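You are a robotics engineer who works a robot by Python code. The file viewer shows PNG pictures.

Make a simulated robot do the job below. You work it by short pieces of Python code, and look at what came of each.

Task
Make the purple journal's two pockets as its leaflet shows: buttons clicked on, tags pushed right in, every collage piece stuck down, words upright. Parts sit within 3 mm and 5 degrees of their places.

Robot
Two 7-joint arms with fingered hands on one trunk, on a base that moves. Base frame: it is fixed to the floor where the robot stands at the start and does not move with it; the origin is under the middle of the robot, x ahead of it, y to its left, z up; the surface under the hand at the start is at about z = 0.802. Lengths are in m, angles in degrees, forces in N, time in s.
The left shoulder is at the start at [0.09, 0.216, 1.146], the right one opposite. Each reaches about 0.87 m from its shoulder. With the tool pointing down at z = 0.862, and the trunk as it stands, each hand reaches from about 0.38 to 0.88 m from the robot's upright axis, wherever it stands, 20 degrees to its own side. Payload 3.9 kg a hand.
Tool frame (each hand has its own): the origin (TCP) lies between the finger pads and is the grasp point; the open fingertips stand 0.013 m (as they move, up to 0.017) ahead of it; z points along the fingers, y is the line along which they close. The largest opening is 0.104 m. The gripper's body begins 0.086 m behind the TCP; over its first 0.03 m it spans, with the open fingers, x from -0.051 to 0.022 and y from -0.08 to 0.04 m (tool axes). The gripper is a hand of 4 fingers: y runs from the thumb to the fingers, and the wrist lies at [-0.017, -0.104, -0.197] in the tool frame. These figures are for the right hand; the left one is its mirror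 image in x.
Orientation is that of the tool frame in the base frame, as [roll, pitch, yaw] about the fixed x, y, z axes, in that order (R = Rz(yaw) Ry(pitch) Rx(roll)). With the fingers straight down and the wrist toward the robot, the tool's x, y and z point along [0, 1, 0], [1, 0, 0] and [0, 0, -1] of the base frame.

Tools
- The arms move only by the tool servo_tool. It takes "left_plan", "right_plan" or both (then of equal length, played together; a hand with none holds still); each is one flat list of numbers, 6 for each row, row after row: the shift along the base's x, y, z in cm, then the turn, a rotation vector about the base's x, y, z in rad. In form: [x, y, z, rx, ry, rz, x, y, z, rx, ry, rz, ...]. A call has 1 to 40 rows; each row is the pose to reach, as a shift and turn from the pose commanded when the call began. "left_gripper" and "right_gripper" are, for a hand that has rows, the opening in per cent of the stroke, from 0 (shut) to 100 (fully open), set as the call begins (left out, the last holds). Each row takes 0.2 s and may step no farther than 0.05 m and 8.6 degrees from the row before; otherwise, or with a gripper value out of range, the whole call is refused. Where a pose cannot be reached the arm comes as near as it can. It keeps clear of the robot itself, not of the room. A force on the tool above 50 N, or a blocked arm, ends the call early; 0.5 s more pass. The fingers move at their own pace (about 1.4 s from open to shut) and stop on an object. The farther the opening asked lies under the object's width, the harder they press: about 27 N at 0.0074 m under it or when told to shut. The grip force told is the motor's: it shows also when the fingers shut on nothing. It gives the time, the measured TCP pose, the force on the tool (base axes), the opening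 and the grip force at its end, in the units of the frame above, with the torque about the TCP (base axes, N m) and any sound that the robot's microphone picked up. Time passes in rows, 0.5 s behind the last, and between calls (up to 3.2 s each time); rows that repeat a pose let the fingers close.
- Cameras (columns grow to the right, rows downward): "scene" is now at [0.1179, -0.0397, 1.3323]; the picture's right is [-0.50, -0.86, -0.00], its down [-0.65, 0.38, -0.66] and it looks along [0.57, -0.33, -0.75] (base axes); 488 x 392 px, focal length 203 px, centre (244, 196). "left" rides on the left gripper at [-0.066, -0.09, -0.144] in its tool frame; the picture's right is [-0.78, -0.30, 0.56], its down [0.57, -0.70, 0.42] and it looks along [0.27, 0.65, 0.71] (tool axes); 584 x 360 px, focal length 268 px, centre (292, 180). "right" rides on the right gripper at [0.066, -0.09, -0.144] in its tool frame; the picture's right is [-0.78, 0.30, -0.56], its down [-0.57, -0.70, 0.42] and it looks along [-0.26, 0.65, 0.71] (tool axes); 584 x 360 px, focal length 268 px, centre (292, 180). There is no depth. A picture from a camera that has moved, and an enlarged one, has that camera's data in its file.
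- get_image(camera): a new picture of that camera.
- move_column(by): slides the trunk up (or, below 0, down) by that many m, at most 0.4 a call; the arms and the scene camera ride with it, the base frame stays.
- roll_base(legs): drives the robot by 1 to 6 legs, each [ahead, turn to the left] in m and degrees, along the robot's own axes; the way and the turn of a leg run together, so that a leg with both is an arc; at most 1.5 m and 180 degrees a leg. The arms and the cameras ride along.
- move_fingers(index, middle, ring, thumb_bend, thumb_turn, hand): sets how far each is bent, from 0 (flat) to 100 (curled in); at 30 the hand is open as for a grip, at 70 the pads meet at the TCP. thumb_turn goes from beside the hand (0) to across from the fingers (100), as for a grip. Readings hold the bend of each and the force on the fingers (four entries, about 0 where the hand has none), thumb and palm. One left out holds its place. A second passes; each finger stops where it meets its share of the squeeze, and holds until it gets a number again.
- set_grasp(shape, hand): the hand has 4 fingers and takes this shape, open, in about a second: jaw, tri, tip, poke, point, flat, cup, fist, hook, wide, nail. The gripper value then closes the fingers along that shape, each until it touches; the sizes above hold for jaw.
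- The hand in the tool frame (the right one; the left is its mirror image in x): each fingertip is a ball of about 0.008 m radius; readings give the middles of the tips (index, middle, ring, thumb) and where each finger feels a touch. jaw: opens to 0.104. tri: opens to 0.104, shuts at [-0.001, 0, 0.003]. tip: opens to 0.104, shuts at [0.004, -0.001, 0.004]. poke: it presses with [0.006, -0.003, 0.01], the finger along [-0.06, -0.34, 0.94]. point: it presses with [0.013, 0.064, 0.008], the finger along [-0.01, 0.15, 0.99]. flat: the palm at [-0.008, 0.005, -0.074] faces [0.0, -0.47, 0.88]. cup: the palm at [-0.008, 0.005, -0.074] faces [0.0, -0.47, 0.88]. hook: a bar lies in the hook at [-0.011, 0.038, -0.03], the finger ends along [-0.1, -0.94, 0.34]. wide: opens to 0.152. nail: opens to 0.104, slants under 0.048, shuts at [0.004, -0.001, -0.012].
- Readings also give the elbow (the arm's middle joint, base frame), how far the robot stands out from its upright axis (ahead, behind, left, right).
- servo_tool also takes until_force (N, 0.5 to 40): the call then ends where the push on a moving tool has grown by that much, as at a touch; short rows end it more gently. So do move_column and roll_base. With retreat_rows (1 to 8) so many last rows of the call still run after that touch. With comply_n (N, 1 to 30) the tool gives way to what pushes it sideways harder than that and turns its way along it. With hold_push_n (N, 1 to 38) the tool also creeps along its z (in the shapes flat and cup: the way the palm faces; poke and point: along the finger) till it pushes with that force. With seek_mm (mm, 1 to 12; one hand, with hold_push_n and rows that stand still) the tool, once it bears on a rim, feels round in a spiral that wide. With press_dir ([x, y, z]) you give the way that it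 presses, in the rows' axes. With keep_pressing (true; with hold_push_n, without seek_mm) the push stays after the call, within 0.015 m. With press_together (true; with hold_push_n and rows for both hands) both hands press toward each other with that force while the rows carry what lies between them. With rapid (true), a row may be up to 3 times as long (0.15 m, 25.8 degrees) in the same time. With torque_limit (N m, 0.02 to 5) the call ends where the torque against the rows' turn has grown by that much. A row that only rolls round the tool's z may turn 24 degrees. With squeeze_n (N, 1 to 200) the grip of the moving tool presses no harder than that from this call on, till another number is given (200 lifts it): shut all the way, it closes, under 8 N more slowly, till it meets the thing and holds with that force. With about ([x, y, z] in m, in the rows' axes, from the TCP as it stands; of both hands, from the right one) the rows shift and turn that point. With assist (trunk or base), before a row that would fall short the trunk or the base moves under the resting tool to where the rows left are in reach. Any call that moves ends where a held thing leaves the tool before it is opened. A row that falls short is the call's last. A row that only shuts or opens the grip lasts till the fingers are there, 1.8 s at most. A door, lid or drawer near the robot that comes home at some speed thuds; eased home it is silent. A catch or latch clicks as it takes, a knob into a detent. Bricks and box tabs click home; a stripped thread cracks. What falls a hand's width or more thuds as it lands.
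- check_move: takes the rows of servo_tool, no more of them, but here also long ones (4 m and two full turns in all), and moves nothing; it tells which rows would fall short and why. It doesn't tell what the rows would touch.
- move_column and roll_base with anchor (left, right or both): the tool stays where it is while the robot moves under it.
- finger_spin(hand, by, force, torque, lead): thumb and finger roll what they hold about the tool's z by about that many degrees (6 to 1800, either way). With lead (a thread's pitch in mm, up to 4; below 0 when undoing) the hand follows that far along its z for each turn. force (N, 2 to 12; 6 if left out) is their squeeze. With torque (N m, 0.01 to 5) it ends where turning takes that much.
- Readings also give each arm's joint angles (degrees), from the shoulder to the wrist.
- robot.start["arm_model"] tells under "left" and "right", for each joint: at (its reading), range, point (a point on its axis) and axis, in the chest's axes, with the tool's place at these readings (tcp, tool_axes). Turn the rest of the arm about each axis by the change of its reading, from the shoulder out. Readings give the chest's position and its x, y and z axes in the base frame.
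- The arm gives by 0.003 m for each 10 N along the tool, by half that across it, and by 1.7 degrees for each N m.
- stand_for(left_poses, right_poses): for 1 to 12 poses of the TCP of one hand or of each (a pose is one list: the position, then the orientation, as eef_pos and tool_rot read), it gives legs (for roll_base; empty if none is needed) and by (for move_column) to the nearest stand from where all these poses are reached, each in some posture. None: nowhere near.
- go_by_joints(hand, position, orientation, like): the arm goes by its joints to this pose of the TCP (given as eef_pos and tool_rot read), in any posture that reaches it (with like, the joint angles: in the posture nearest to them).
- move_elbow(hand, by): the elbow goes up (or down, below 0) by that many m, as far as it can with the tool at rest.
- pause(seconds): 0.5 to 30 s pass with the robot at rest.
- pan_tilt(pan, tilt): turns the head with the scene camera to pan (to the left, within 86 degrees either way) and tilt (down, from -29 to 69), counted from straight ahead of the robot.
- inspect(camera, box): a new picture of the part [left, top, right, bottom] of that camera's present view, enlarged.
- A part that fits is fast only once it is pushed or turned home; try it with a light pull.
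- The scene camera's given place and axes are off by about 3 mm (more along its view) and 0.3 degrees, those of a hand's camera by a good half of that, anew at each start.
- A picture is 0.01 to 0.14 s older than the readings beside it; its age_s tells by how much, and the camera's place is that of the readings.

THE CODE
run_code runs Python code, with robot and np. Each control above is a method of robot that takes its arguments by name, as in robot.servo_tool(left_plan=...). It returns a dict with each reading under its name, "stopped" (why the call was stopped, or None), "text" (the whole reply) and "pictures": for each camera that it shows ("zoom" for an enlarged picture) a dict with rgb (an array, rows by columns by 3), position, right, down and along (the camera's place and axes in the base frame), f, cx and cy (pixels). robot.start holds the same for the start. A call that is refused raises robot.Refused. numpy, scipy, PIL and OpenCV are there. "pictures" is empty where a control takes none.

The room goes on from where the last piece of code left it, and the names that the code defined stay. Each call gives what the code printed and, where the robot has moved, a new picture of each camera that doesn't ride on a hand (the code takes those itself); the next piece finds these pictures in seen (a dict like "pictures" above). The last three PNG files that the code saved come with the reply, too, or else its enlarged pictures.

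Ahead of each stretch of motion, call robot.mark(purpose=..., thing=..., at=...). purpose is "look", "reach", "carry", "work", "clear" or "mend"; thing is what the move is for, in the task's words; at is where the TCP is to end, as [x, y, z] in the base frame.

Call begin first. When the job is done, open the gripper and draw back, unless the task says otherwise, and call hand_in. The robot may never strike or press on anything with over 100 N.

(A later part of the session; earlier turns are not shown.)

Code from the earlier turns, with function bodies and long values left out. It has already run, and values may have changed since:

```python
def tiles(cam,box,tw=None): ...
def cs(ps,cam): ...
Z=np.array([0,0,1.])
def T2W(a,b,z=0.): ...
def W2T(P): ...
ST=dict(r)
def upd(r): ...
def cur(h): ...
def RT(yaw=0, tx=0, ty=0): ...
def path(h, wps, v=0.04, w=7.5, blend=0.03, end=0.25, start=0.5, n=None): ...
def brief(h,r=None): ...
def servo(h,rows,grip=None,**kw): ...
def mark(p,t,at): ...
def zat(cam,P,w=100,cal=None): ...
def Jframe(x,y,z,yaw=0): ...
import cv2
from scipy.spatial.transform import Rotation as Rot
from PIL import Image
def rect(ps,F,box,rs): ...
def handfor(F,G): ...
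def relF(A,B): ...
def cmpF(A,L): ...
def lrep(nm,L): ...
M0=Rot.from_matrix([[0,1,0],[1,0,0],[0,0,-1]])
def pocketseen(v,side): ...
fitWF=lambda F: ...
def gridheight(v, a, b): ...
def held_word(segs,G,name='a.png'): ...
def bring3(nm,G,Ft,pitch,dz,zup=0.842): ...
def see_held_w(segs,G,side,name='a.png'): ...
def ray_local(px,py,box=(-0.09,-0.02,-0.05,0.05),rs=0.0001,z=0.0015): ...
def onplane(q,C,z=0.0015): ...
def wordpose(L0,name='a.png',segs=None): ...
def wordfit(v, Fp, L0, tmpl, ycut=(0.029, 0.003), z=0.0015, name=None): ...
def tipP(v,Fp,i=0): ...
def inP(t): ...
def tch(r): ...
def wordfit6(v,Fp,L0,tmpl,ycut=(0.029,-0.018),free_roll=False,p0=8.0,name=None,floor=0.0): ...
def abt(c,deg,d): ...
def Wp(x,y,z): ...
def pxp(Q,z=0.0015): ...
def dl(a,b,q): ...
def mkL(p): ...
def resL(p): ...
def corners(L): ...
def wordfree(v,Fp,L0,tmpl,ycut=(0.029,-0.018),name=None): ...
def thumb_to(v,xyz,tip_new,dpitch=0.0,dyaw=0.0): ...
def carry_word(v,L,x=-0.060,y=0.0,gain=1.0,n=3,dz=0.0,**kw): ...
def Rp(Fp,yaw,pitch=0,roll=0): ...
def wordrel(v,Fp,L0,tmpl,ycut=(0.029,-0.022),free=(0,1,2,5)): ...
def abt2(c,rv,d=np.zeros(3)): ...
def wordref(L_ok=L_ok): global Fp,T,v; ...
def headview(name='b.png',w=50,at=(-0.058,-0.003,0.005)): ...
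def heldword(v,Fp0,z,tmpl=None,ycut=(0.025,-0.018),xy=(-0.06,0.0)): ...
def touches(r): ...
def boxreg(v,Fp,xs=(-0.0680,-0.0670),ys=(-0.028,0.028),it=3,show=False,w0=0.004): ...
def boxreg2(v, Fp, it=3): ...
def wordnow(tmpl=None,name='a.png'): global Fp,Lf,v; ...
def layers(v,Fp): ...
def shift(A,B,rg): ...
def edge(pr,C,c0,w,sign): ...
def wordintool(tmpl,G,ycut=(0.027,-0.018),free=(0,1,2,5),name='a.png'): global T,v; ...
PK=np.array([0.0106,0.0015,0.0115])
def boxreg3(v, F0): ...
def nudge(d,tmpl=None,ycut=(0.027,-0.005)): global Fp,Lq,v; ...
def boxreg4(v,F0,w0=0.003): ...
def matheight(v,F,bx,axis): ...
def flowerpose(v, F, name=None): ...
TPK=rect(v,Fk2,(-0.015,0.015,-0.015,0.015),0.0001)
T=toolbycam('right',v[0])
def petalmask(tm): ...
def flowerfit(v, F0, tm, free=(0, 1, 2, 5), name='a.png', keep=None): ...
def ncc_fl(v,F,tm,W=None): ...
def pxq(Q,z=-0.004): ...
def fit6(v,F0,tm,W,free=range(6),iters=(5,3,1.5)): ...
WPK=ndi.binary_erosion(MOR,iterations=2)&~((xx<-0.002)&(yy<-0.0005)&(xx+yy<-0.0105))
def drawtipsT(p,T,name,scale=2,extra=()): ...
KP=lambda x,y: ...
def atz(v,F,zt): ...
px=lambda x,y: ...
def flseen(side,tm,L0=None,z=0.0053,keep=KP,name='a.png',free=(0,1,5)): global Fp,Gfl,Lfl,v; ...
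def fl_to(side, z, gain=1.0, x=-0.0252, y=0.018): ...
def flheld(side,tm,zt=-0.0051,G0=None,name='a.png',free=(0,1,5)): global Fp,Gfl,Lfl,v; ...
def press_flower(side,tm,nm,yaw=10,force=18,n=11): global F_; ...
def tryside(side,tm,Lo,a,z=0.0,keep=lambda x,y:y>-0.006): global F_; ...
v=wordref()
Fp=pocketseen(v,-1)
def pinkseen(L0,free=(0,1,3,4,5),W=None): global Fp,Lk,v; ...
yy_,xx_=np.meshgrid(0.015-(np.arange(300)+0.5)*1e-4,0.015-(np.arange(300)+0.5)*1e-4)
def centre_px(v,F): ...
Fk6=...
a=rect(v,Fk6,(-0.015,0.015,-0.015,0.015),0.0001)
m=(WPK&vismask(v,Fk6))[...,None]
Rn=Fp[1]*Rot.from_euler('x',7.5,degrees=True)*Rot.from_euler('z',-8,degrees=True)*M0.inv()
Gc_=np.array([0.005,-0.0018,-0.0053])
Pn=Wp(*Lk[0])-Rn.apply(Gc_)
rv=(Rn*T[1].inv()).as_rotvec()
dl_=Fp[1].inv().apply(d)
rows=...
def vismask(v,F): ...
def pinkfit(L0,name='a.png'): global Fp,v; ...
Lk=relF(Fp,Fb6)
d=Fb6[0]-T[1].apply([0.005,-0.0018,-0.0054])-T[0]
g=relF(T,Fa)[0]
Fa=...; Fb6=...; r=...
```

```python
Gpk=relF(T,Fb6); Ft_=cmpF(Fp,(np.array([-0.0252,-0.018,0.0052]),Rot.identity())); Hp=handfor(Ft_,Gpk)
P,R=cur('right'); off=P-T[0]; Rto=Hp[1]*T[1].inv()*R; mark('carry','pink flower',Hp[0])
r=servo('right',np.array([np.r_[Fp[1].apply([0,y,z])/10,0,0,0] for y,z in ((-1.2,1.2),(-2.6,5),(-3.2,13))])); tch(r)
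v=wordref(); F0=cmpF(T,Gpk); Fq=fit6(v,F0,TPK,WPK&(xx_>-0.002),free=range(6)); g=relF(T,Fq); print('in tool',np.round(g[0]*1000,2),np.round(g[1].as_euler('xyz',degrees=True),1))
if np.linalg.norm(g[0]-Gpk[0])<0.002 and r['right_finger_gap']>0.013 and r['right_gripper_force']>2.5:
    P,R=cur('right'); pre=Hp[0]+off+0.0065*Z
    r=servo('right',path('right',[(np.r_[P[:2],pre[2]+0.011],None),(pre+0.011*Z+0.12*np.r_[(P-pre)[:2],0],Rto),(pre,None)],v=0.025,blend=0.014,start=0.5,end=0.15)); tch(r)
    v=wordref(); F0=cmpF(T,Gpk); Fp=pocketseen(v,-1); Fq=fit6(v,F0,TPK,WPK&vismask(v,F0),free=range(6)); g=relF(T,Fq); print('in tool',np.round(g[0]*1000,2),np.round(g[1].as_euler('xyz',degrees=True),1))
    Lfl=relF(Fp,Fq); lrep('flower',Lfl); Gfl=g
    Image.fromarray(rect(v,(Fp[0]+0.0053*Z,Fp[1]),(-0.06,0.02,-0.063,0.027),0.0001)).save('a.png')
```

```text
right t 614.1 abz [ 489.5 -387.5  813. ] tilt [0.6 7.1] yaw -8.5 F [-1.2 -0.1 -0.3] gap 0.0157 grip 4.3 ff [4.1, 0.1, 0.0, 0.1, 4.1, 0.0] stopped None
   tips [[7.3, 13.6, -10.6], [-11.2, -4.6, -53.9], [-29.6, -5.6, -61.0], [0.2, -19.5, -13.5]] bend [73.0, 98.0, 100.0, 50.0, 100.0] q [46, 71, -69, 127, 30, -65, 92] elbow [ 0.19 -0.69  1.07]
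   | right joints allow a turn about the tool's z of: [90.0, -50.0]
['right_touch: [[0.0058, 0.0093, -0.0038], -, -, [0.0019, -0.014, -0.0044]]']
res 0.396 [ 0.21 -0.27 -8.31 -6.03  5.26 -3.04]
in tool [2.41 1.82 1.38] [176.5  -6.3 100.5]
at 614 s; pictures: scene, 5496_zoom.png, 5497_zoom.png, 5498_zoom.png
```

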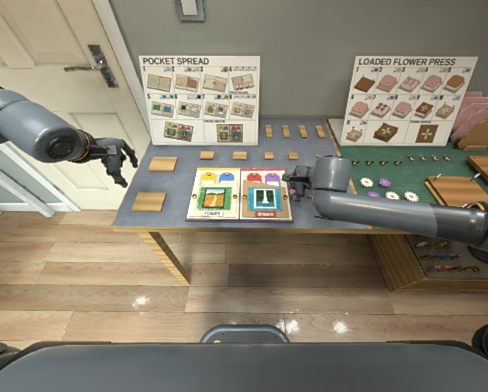

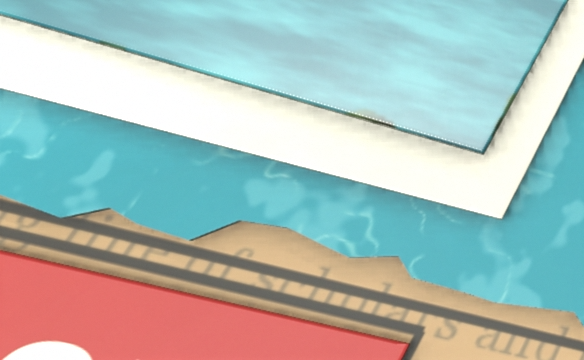

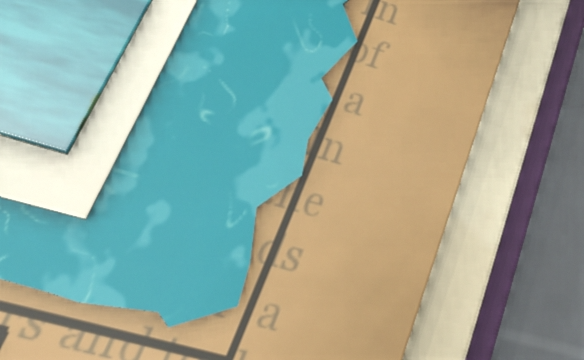

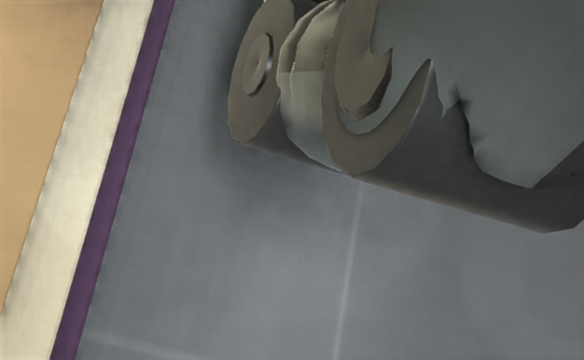

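```python
Fp=pocketseen(v,-1); F0=cmpF(T,Gpk); W_=WPK&vismask(v,F0)
for fr in ((0,1,3,4,5),range(6)):
    Fq=fit6(v,F0,TPK,W_,free=fr); g=relF(T,Fq); print('in tool',np.round(g[0]*1000,2),np.round(g[1].as_euler('xyz',degrees=True),1))
p=zat('right',Fq[0],w=110); drawtipsT(p,T,'a.png')
Image.fromarray(np.hstack([rect(v,Fq,(-0.015,0.015,-0.015,0.015),0.0001),(TPK*(0.5+0.5*W_[...,None])).astype(np.uint8)])).resize((1200,600),Image.LANCZOS).save('b.png')
```

```text
n [86] rms 0.117 x [ 0.95  0.8  -0.04] [-0.11  0.1  -0.7 ]
res 0.113 [-0.02  0.09  0.   -0.37 -0.88  0.4 ]
in tool [ 5.17 -2.69 -5.06] [-177.8    0.    97.3]
res 0.112 [-0.02  0.09  0.44 -0.29 -0.71  0.41]
in tool [ 5.32 -2.91 -5.41] [-177.7   -0.1   97.3]
at 614 s; pictures: a.png, b.png
```

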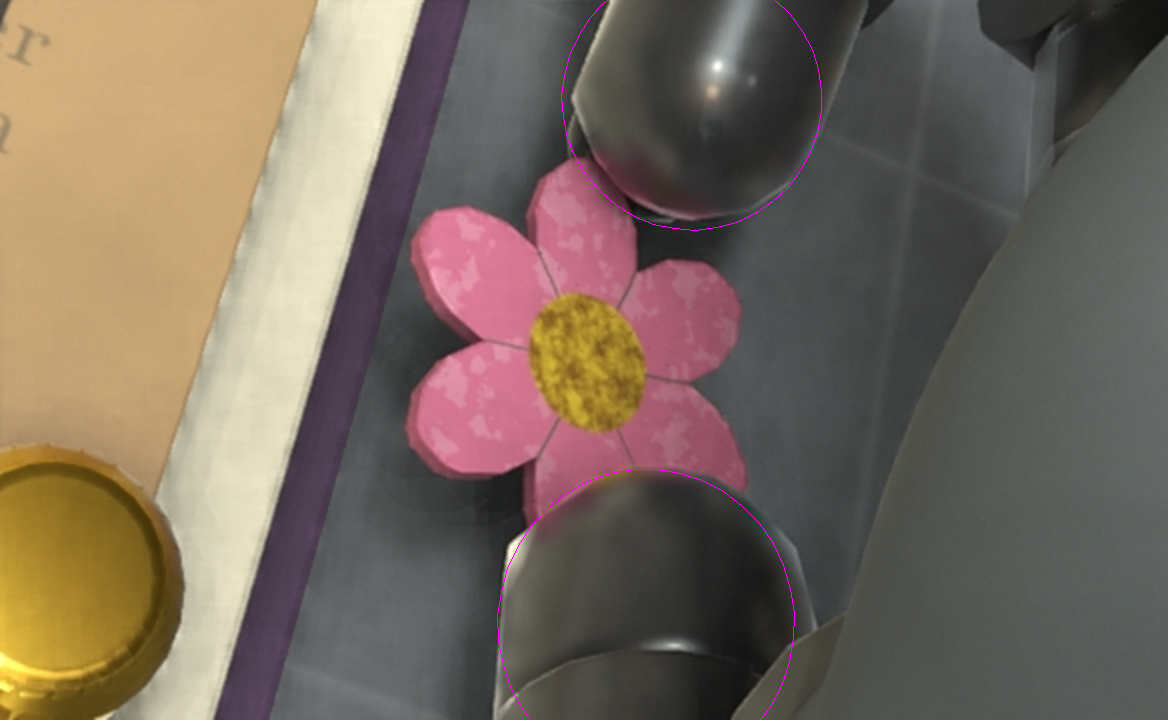

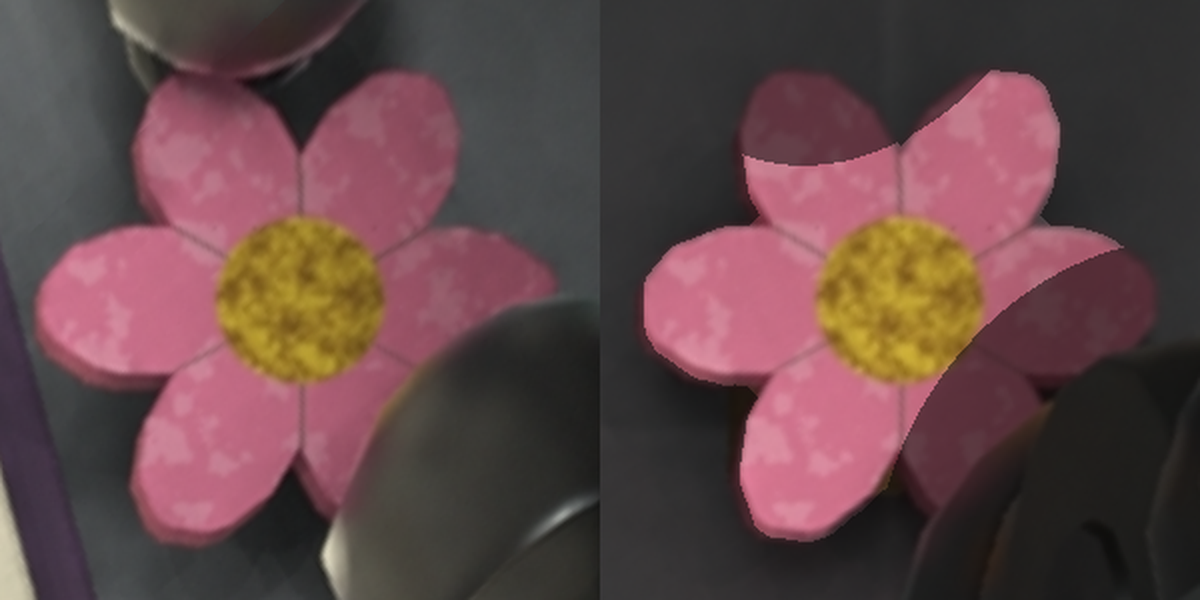

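```python
Gpk=(np.array([0.00522,-0.00276,-0.00518]),g[1]); Hp=handfor(cmpF(Fp,(np.array([-0.0252,-0.018,0.0052]),Rot.identity())),Gpk)
P,R=cur('right'); off=P-T[0]; Rto=Hp[1]*T[1].inv()*R; pre=Hp[0]+off+0.0065*Z
r=servo('right',path('right',[(np.r_[P[:2],pre[2]+0.011],None),(pre+0.011*Z+0.12*np.r_[(P-pre)[:2],0],Rto),(pre,None)],v=0.025,blend=0.014,start=0.4,end=0.15)); tch(r)
def pinkheld(name='a.png'):
    global v,Fp,Lfl,Gfl
    v=wordref(); F0=cmpF(T,Gpk); Fp=pocketseen(v,-1); Fq=fit6(v,F0,TPK,WPK&vismask(v,F0),free=(0,1,3,4,5)); Gfl=relF(T,Fq); print('in tool',np.round(Gfl[0]*1000,2),np.round(Gfl[1].as_euler('xyz',degrees=True),1))
    Lfl=relF(Fp,Fq); lrep('flower',Lfl)
    Image.fromarray(rect(v,(Fp[0]+0.0050*Z,Fp[1]),(-0.06,0.02,-0.063,0.027),0.0001)).save(name); return Fq
F_=pinkheld()
```

```text
right t 616.0 abz [ 440.  -312.   826.8] tilt [-0. -2.] yaw 6.5 F [0.2 0.  0.8] gap 0.0157 grip 4.5 ff [4.0, 0.1, 0.0, 0.0, 3.9, 0.0] stopped None
   tips [[7.3, 13.6, -10.6], [-11.2, -4.6, -53.9], [-29.6, -5.6, -61.0], [0.2, -19.5, -13.5]] bend [73.0, 98.0, 100.0, 50.0, 100.0] q [52, 62, -76, 133, 26, -77, 84] elbow [ 0.23 -0.66  1.06]
   | right joints allow a turn about the tool's z of: [80.0, -250.0]
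['right_touch: [[0.0064, 0.0088, -0.0032], -, -, [0.0011, -0.0144, -0.0037]]']
  n [101] rms 0.092 x [-0.03  2.53  0.78] [ 0.18  0.02 -0.61]
res 0.187 [ 0.02  0.02  0.   -0.46  0.11 -0.31]
in tool [ 5.25 -2.76 -5.17] [-178.2   -0.3   97.6]
flower [-24.34 -17.57  11.23] [-0.49  0.1  -0.33]
at 616 s; pictures: scene, a.png
```

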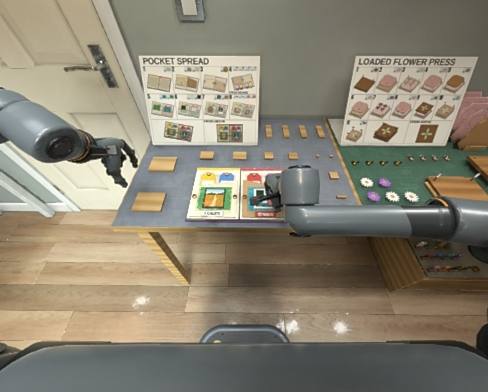

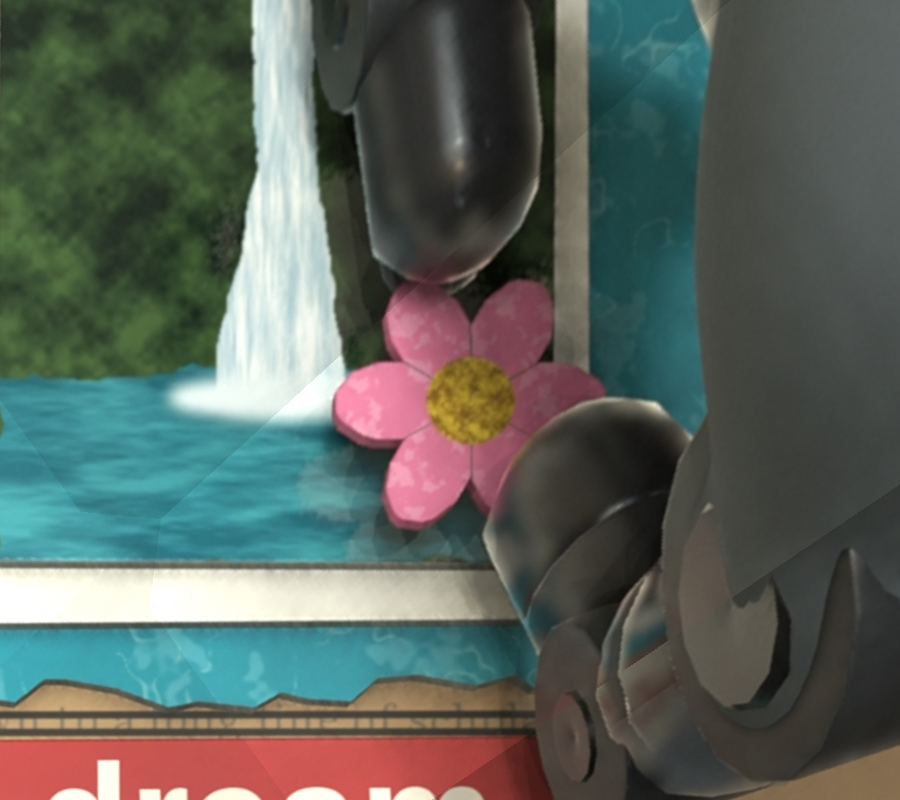

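```python
d,rv=fl_to(-1,0.0057,x=-0.0248,y=0.0183); print(np.round(W2T(d)*1000,1))
r=servo('right',np.array([np.r_[d[:2]*100*a,d[2]*100*k,0,0,0] for a,k in ((1,0.45),(1,0.85),(1,1))])); tch(r)
F_=pinkheld('b.png')
def pinklying(L0=None,name='a.png',free=(0,1,5),W=None):
    global v,Fp,Lfl
    v=wordref(); Fp=pocketseen(v,-1); L0=(np.array([-0.025,-0.0182,0.0051]),Rot.identity()) if L0 is None else L0; F0=cmpF(Fp,L0)
    Fq=fit6(v,F0,TPK,WPK&(vismask(v,F0) if W is None else W),free=free); L=relF(Fp,Fq)
    c=relF(Fp,(np.array(v[0]['position']),Rot.identity()))[0]; Lfl=(c+(L[0]-c)*(0.0051-c[2])/(L[0][2]-c[2]),L[1]); lrep('flower',Lfl)
    Image.fromarray(rect(v,(Fp[0]+0.0051*Z,Fp[1]),(-0.06,0.02,-0.063,0.027),0.0001)).save(name); return cmpF(Fp,Lfl)
if np.linalg.norm(Lfl[0][:2]-[-0.025,-0.0182])<0.0012 and Lfl[0][2]<0.0068:
    mark('clear','pink flower',cur('right')[0])
    r=servo('right',np.zeros((1,6)),grip=28); tch(r)
    F_=pinklying()
```

```text
[-0.4 -0.7 -5.5]
right t 616.8 abz [ 438.8 -313.1  820.7] tilt [-0. -2.] yaw 6.4 F [-0.  -0.7 -0.2] gap 0.0157 grip 3.4 ff [4.0, 0.0, 0.0, 0.0, 4.0, 0.1] stopped None
   tips [[7.3, 13.6, -10.6], [-11.2, -4.6, -53.9], [-29.6, -5.6, -61.0], [0.2, -19.5, -13.5]] bend [73.0, 98.0, 100.0, 50.0, 100.0] q [52, 62, -76, 133, 25, -76, 84] elbow [ 0.23 -0.66  1.05]
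   | right joints allow a turn about the tool's z of: [80.0, -250.0]
['right_touch: [[0.0056, 0.0093, -0.0044], -, -, [0.0018, -0.0138, -0.0036]]']
  n [99] rms 0.098 x [-1.31  2.58 -0.13] [ 0.09  0.05 -0.57]
res 0.236 [ 0.08  0.03  0.   -0.85  1.17 -0.45]
in tool [ 5.29 -2.73 -5.17] [-178.6   -1.3   97.7]
flower [-24.6  -18.5    6.13] [-0.8   1.24 -0.5 ]
right t 618.1 abz [ 438.9 -312.9  820.9] tilt [-0. -2.] yaw 6.4 F [ 0.3 -0.4  0.3] gap 0.0285 grip 0.0 ff [0.0, 0.0, 0.0, 0.0, 0.0, 0.0] stopped None
   tips [[8.9, 22.4, -11.0], [-10.6, -4.2, -47.5], [-29.7, -7.7, -54.0], [0.2, -24.6, -12.0]] bend [70.0, 93.0, 95.0, 50.0, 100.0] q [52, 62, -76, 133, 25, -76, 84] elbow [ 0.22 -0.66  1.05]
   | right joints allow a turn about the tool's z of: [80.0, -250.0]
['right_mean force: [0.01, -0.03, 0.08]']
  n [98] rms 0.099 x [-1.17  2.55 -0.41] [ 0.16 -0.01 -0.56]
res 0.402 [-0.29 -0.58  0.    0.    0.   -0.18]
flower [-24.5  -18.82   5.1 ] [ 0.    0.   -0.18]
at 618 s; pictures: scene, b.png, a.png
```

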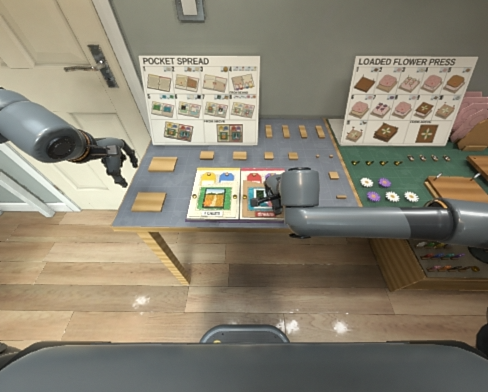

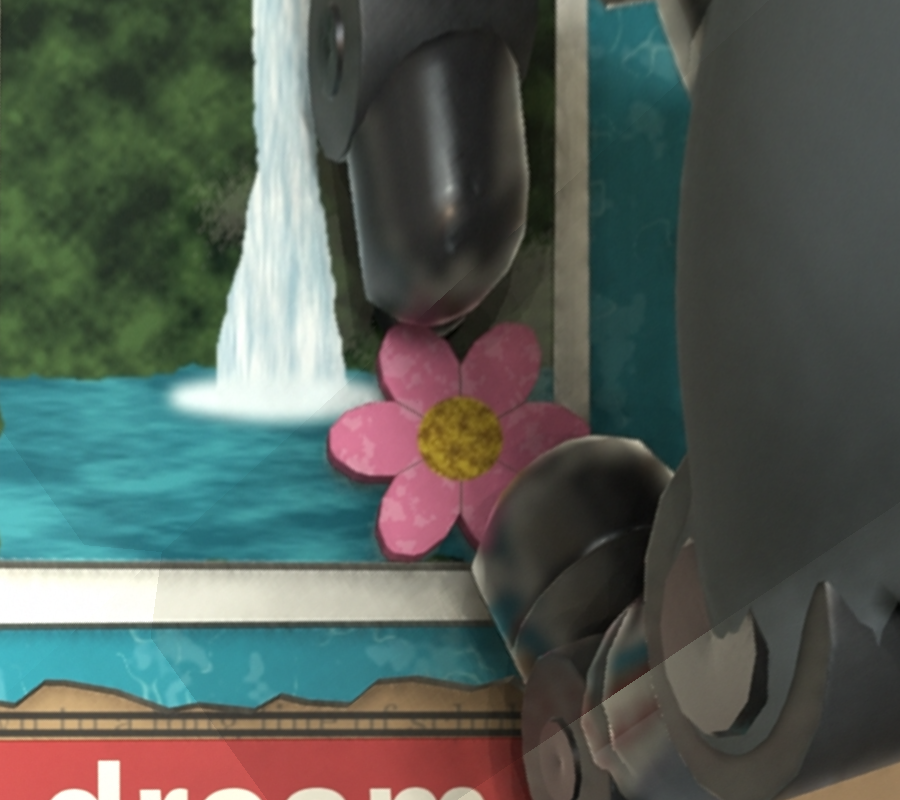

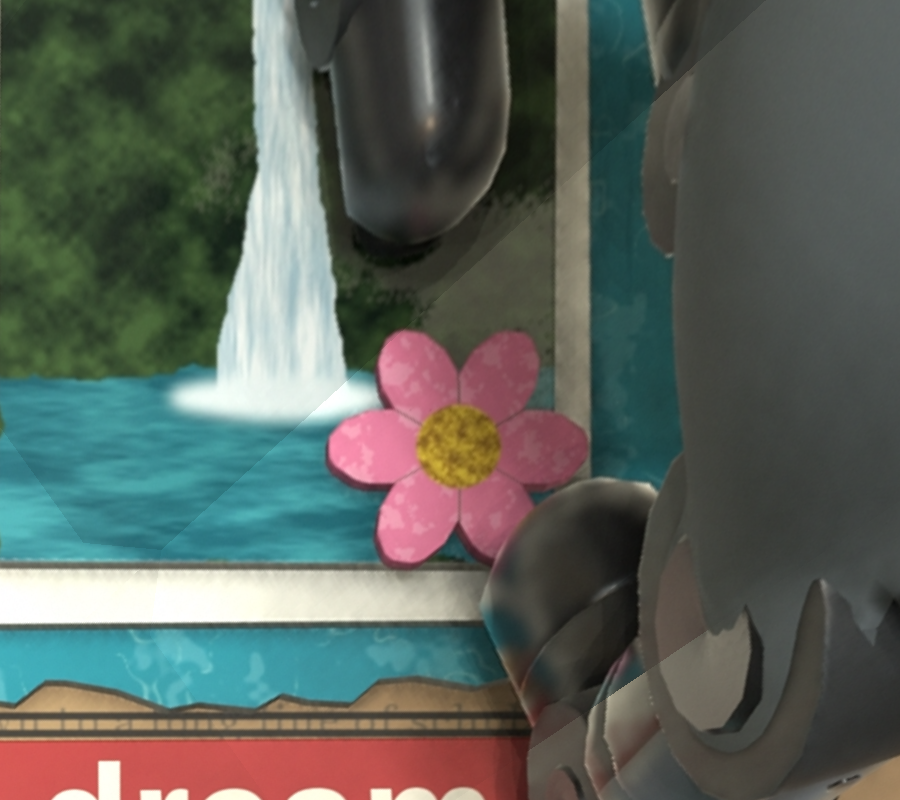

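```python
Fc=cmpF(Fp,Lfl); Rn=Rp(Fp,10); rv=(Rn*T[1].inv()).as_rotvec()
Pp=Fc[0]-Rn.apply(PK); d=Pp+0.017*Z-T[0]; mark('work','pink flower',Pp); P,R=cur('right')
servo('right',path('right',[(P+0.012*Z,None),(P+d,Rot.from_rotvec(rv)*R)],v=0.03,blend=0.008,start=0.3,end=0.3))
r=upd(robot.set_grasp(shape='poke',hand='right')); brief('right',r)
F_=pinklying(name='b.png',W=(yy_>0.001)&(xx_<0.001)); n_=inP(PK); print('nail',np.round(n_*1000,1))
if np.linalg.norm(Lfl[0][:2]-[-0.0245,-0.0188])<0.001:
    d=Fp[1].apply(Lfl[0]-n_)+0.002*Z
    servo('right',np.array([np.r_[d[:2]*100*min(1,k*1.5),d[2]*100*k,0,0,0] for k in (0.35,0.75,1.0)]),squeeze_n=200)
    r=servo('right',np.zeros((11,6)),hold_push_n=18,press_dir=[0,0,-1]); tch(r)
    F_=pinklying(W=(yy_>0.003)); touches(r); print('nail',np.round(inP(PK)*1000,1))
```

```text
right t 619.1 abz [ 436.3 -319.   854. ] tilt [-0.3  0.1] yaw 8.9 F [-0.7  0.  -0.5] gap 0.0286 grip 0.1 ff [0.1, 0.0, 0.1, 0.1, 0.1, 0.0] stopped None
   tips [[8.9, 22.4, -11.0], [-10.4, -3.8, -46.0], [-29.7, -7.7, -54.0], [-0.2, -23.1, -12.9]] bend [70.0, 93.0, 95.0, 50.0, 100.0] q [52, 67, -72, 137, 30, -73, 81] elbow [ 0.21 -0.68  1.07]
   | right joints allow a turn about the tool's z of: [90.0, -240.0]
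right t 620.7 abz [ 436.3 -318.9  853.7] tilt [-0.2  0.1] yaw 9.0 F [ 0.7 -0.2 -0.3] gap 0.0 grip 0.0 ff [0.1, 0.0, 0.0, 0.1, 0.0, 0.0] stopped None
   tips [[5.5, -4.2, 2.3], [-11.4, -3.5, -41.2], [-29.4, -6.9, -50.8], [17.4, 1.3, -33.5]] bend [72.0, 90.0, 93.0, 100.0, 86.0] q [52, 67, -72, 137, 30, -73, 81] elbow [ 0.21 -0.68  1.07]
  n [136] rms 0.091 x [ 0.72  1.89 -0.06] [ 0.2  -0.02 -0.52]
res 0.271 [-0.31 -0.32  0.    0.    0.   -0.65]
flower [-24.76 -18.62   5.1 ] [ 0.    0.   -0.65]
nail [-24.6 -18.5  21.3]
right t 621.8 abz [ 435.6 -319.8  839.7] tilt [-0.2  0.1] yaw 8.9 F [-0.4 -1.1 -0.3] gap 0.0 grip 0.1 ff [0.1, 0.0, 0.0, 0.1, 0.0, 0.1] stopped None
   tips [[6.4, 0.4, 3.0], [-11.6, -3.9, -45.6], [-30.3, -7.1, -54.2], [7.2, -3.7, -40.3]] bend [71.0, 93.0, 95.0, 100.0, 100.0] q [52, 67, -74, 136, 28, -72, 82] elbow [ 0.21 -0.68  1.07]
   | right joints allow a turn about the tool's z of: [90.0, -240.0]
right t 624.1 abz [ 436.6 -318.8  835.5] tilt [-1.1  0.5] yaw 9.1 F [ 1.7 -3.1 18.9] gap 0.0 grip 0.1 ff [18.3, 0.0, 0.0, 0.1, 0.0, 0.0] stopped None
   tips [[6.8, -2.4, 3.2], [-11.6, -3.9, -45.6], [-30.3, -7.1, -54.2], [6.8, -2.9, -39.5]] bend [72.0, 93.0, 95.0, 100.0, 100.0] q [51, 66, -74, 135, 26, -71, 83] elbow [ 0.21 -0.68  1.06]
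   | right joints allow a turn about the tool's z of: [90.0, -240.0]
['right_mean force: [1.29, -3.09, 15.29]', 'right_touch: [[0.0119, -0.0004, 0.0112], -, -, -]']
  n [137] rms 0.095 x [ 0.17  2.37 -0.71] [ 0.14  0.03 -0.51]
res 0.331 [-0.33 -0.07  0.    0.    0.    0.14]
flower [-25.04 -18.54   5.1 ] [-0.    0.    0.14]
touch [-24.2 -17.5   4.6]
nail [-22.1 -18.5   4.3]
at 624 s; pictures: scene, b.png, a.png
```

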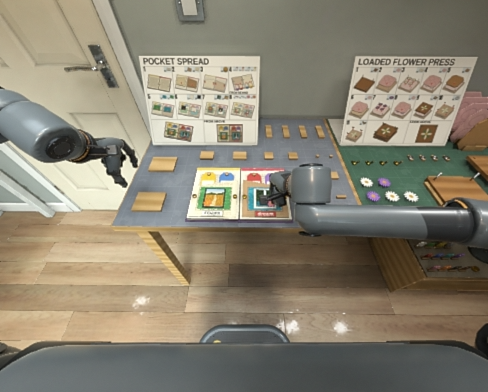

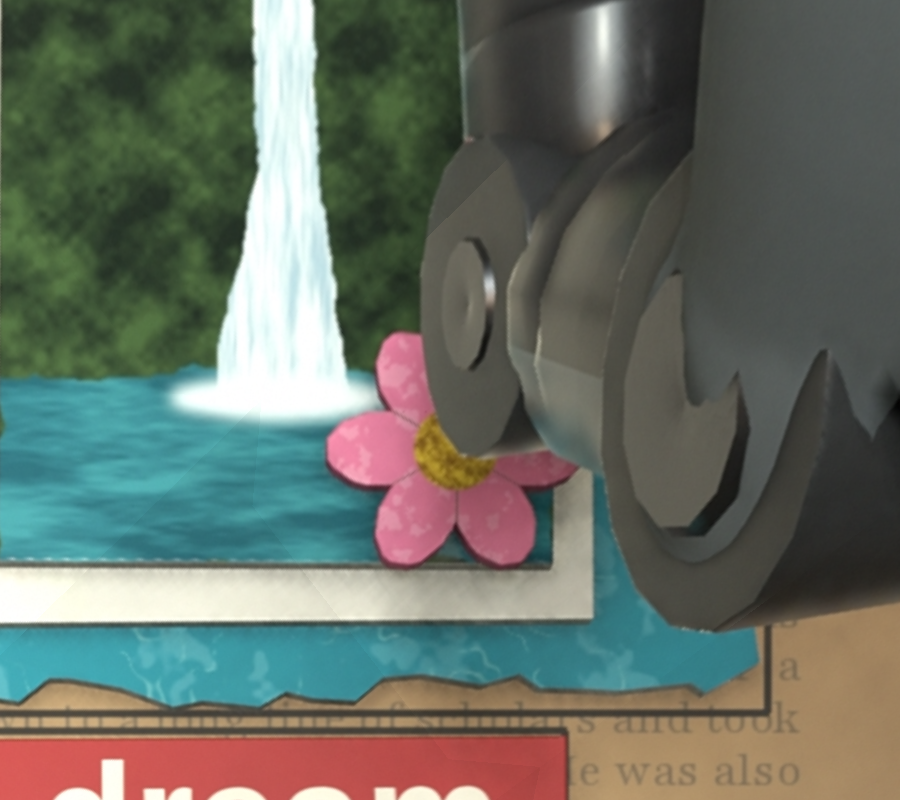

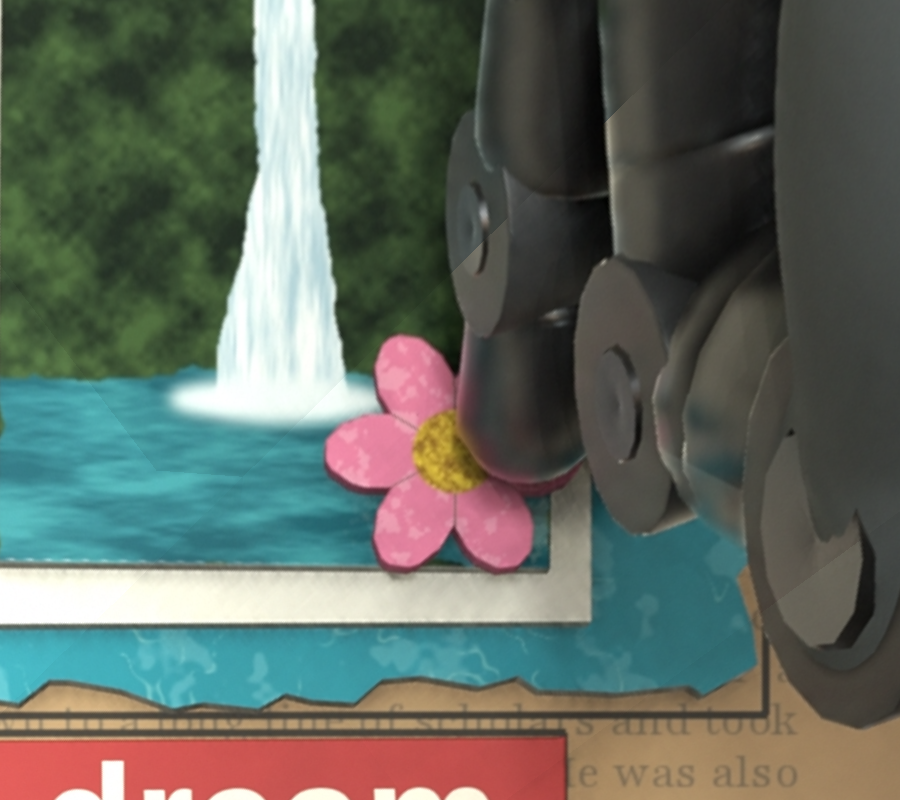

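```python
d=Fp[1].apply([-0.0038,-0.0160,0])
r=servo('right',np.array([np.r_[d[:2]*100*a,z,0,0,0] for a,z in ((0,0.7),(0,1.35),(0.4,1.5),(0.85,1.35),(1,1.12))])); tch(r)
F_=pinklying(W=(yy_>-0.006)); n_=inP(PK); print('nail',np.round(n_*1000,1),'dist',np.linalg.norm((n_-Lfl[0])[:2])*1000)
BXr=(-0.05,0.045,-0.055,0.055)
def stackimg(): return {n:rect(v,(Fp[0]+z*Z,Fp[1]),BXr,0.0001).mean(2).astype(np.float32) for n,z in (('photo',0.0038),('mat',0.0026),('teal',0.0013),('pocket',0.0))}
S_before=stackimg(); Lp0=Lfl
```

```text
right t 625.5 abz [ 431.6 -335.8  836.9] tilt [-0.2  0.1] yaw 9.1 F [ 0.3 -1.1 -0.8] gap 0.0 grip 0.1 ff [0.0, 0.0, 0.0, 0.1, 0.1, 0.1] stopped None
   tips [[6.4, 0.0, 3.8], [-11.6, -3.9, -45.6], [-30.3, -7.1, -54.2], [6.8, -2.9, -39.5]] bend [71.0, 93.0, 95.0, 100.0, 100.0] q [50, 70, -73, 138, 27, -70, 82] elbow [ 0.2  -0.69  1.07]
   | right joints allow a turn about the tool's z of: [90.0, -240.0]
[]
  n [134] rms 0.088 x [ 0.16  2.52 -0.31] [ 0.05  0.05 -0.49]
res 0.486 [-0.25 -0.47  0.    0.    0.    0.42]
flower [-24.49 -18.57   5.1 ] [0.   0.   0.42]
nail [-28.6 -34.2   5.3] dist 16.119964755116197
at 625 s; pictures: scene, a.png
```

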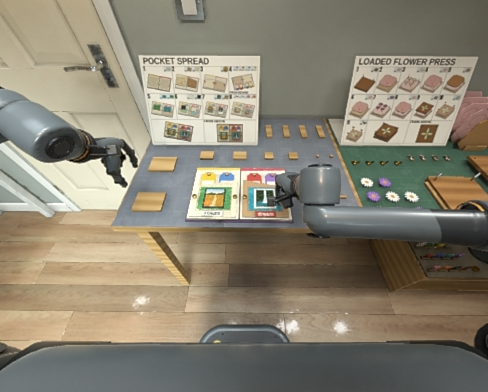

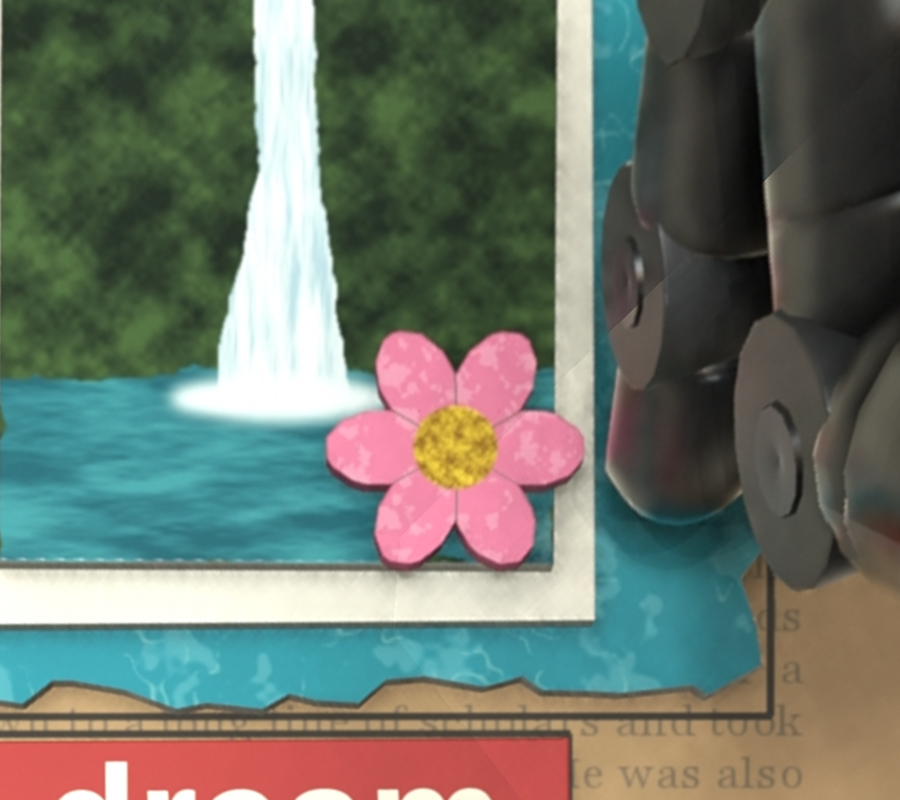

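```python
u=Fp[1].apply([0.25,0.968,0])
r=servo('right',np.array([np.r_[u[:2]*a/10,-z/10,0,0,0] for a,z in ((0.5,1.2),(1.7,1.6),(3.0,1.6),(3.6,1.6),(3.6,1.6),(3.6,1.6))])); tch(r)
F_=pinklying(W=(yy_>-0.006)); touches(r); n_=inP(PK); print('nail',np.round(n_*1000,1),'dist',np.linalg.norm((n_-Lfl[0])[:2])*1000)
```

```text
right t 626.7 abz [ 432.4 -331.9  835.4] tilt [-0.2  0.1] yaw 9.0 F [-0.3  0.5 -0.1] gap 0.0 grip 0.2 ff [0.0, 0.1, 0.1, 0.0, 0.0, 0.1] stopped None
   tips [[6.4, 0.0, 3.8], [-11.6, -3.9, -45.6], [-30.3, -7.1, -54.2], [6.8, -2.9, -39.5]] bend [71.0, 93.0, 95.0, 100.0, 100.0] q [50, 69, -74, 137, 27, -70, 82] elbow [ 0.2  -0.69  1.07]
   | right joints allow a turn about the tool's z of: [90.0, -240.0]
['right_mean force: [-0.02, -0.2, -0.05]']
  n [136] rms 0.096 x [ 0.05  2.02 -0.49] [ 0.03 -0.03 -0.53]
res 0.488 [-0.25 -0.48  0.    0.    0.    0.41]
flower [-24.49 -18.58   5.1 ] [0.   0.   0.41]
nail [-27.6 -31.4   4.2] dist 13.22951884401633
at 627 s; pictures: scene, a.png
```

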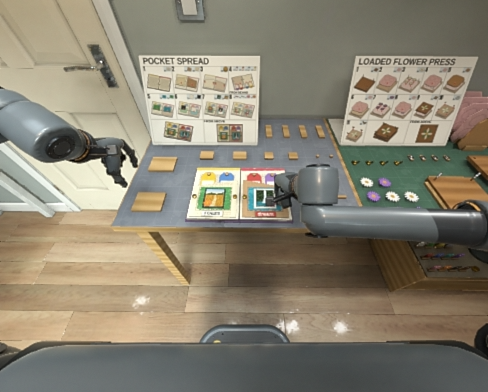

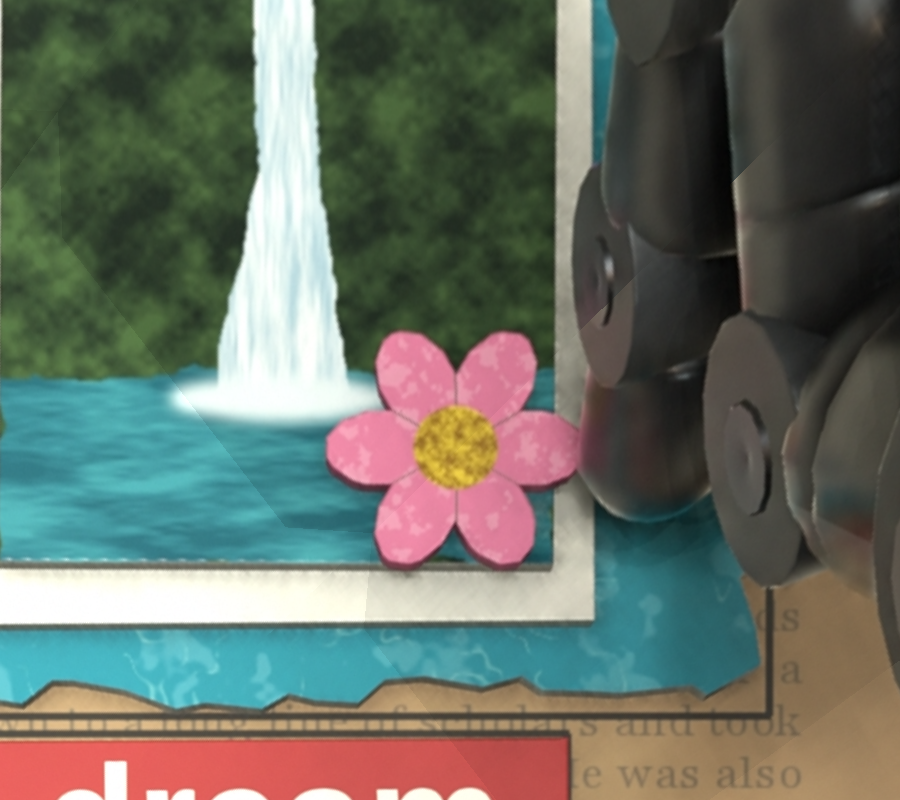

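```python
r=servo('right',np.array([np.r_[u[:2]*1.75*k/10,-0.04,0,0,0] for k in (0.6,1,1,1,1)])); tch(r)
F_=pinklying(W=(yy_>-0.006)); touches(r); n_=inP(PK); print('nail',np.round(n_*1000,1),'dist',np.linalg.norm((n_-Lfl[0])[:2])*1000)
def stackshift(A,B):
    out={}
    for n,rg in (('photo',(-0.01,0.02,-0.002,0.024)),('mat',(-0.046,-0.037,0.022,0.036)),('teal',(-0.02,0.02,0.035,0.048))):
        r0,r1=int((BXr[1]-rg[1])/1e-4),int((BXr[1]-rg[0])/1e-4); c0,c1=int((BXr[3]-rg[3])/1e-4),int((BXr[3]-rg[2])/1e-4); m=25
        hp_=lambda a:cv2.GaussianBlur(a,(0,0),1.5)-cv2.GaussianBlur(a,(0,0),15); a,b=hp_(A[n]),hp_(B[n])
        cc=cv2.matchTemplate(b[r0-m:r1+m,c0-m:c1+m],a[r0:r1,c0:c1],cv2.TM_CCOEFF_NORMED); _,mx,_,(x,y)=cv2.minMaxLoc(cc); out[n]=(round(mx,2),round(-(y-m)*0.1,1),round(-(x-m)*0.1,1))
    return out
print(stackshift(S_before,stackimg()))
```

```text
right t 627.8 abz [ 434.9 -331.   835.4] tilt [-0.2  0.1] yaw 9.0 F [ 0.6 -1.4  0.8] gap 0.0 grip 0.0 ff [1.1, 0.1, 0.1, 0.1, 0.0, 0.0] stopped None
   tips [[6.4, 0.0, 3.8], [-11.6, -3.9, -45.6], [-30.3, -7.1, -54.2], [6.8, -2.9, -39.5]] bend [71.0, 93.0, 95.0, 100.0, 100.0] q [50, 68, -74, 137, 27, -71, 82] elbow [ 0.2  -0.68  1.07]
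   | right joints allow a turn about the tool's z of: [90.0, -240.0]
['right_mean force: [0.58, -1.01, 0.31]', 'right_touch: [[0.0105, 0.0031, 0.0106], -, -, -]']
  n [132] rms 0.09 x [ 0.21  0.99 -0.4 ] [-0.01  0.01 -0.61]
res 0.472 [-0.19 -0.39  0.    0.    0.    0.01]
flower [-24.59 -18.5    5.1 ] [0.   0.   0.01]
touch [-24.6 -30.    5. ]
nail [-26.2 -30.2   4.1] dist 11.800427608704807
{'photo': (0.99, 0.0, 0.0), 'mat': (0.99, 0.0, 0.1), 'teal': (0.99, 0.0, 0.0)}
at 628 s; pictures: scene, a.png
```

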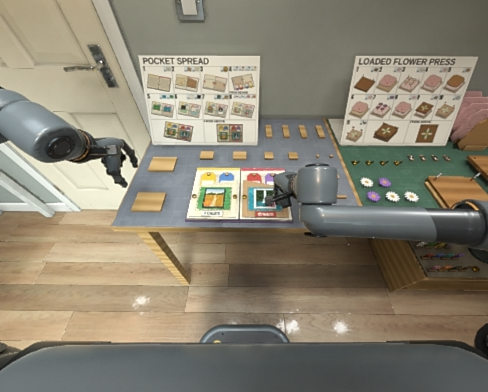

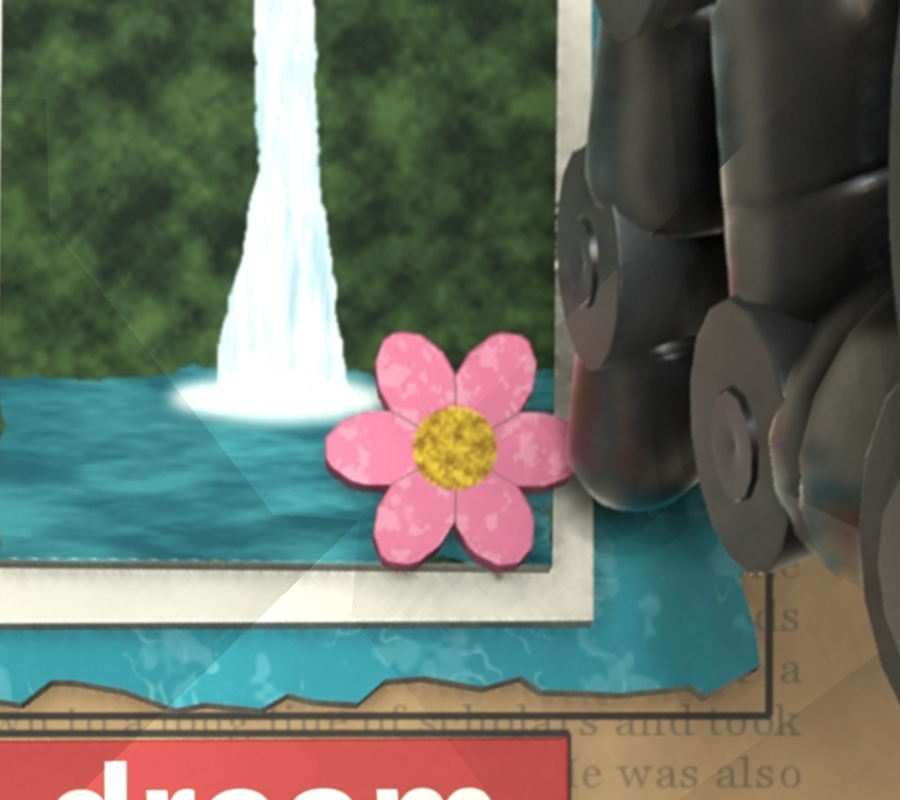

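```python
L_pink=Lfl
P,R=cur('right'); Pe=T2W(0.42,-0.50,0.93); mark('clear','pink flower',Pe)
rows=path('right',[(P-u*0.004+0.0005*Z,None),(P-u*0.012+0.03*Z,None),(Pe,RT(0))],v=0.035,blend=0.02,start=0.08,end=0.2)
print(np.round(rows[:4,:3],2))
r=servo('right',rows); tch(r)
r=upd(robot.set_grasp(shape='jaw',hand='right')); brief('right',r)
Sx=cs(tiles('scene',[170,150,310,236],40),'scene')
Fj_=Jframe(0,0,0); Fj_=(np.r_[Fj_[0][:2],0.822],Fj_[1])
Image.fromarray(rect(Sx,Fj_,(-0.125,0.125,-0.18,0.18),0.00025)).save('a.png')
```

```text
[[-0.22 -0.51  0.64]
 [-0.48 -1.24  2.62]
 [-1.1  -3.95  4.19]
 [-1.78 -7.06  5.49]]
right t 630.0 abz [ 418.  -499.9  930.4] tilt [-0.   0.1] yaw -0.0 F [-0.5  0.5  0.3] gap 0.0 grip 0.1 ff [0.0, 0.0, 0.1, 0.0, 0.0, 0.0] stopped None
   tips [[6.4, 0.0, 3.8], [-11.6, -3.9, -45.6], [-30.3, -7.1, -54.2], [6.7, -3.5, -39.8]] bend [71.0, 93.0, 95.0, 100.0, 100.0] q [2, 54, -2, 144, 40, -92, 42] elbow [ 0.07 -0.69  0.95]
   | right joints allow a turn about the tool's z of: [100.0, -230.0]
[]
right t 631.0 abz [ 418.  -499.6  930.4] tilt [0. 0.] yaw -0.0 F [-0.5 -0.7 -0.1] gap 0.0925 grip 0.0 ff [0.0, 0.0, 0.1, 0.0, 0.0, 0.0] stopped None
   tips [[11.4, 55.1, 4.7], [-10.9, 53.9, 4.3], [-33.8, 53.9, 3.0], [0.0, -56.2, 1.9]] bend [33.0, 34.0, 34.0, 36.0, 98.0] q [2, 54, -2, 144, 40, -93, 42] elbow [ 0.07 -0.69  0.95]
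at 635 s; pictures: scene, a.png
```

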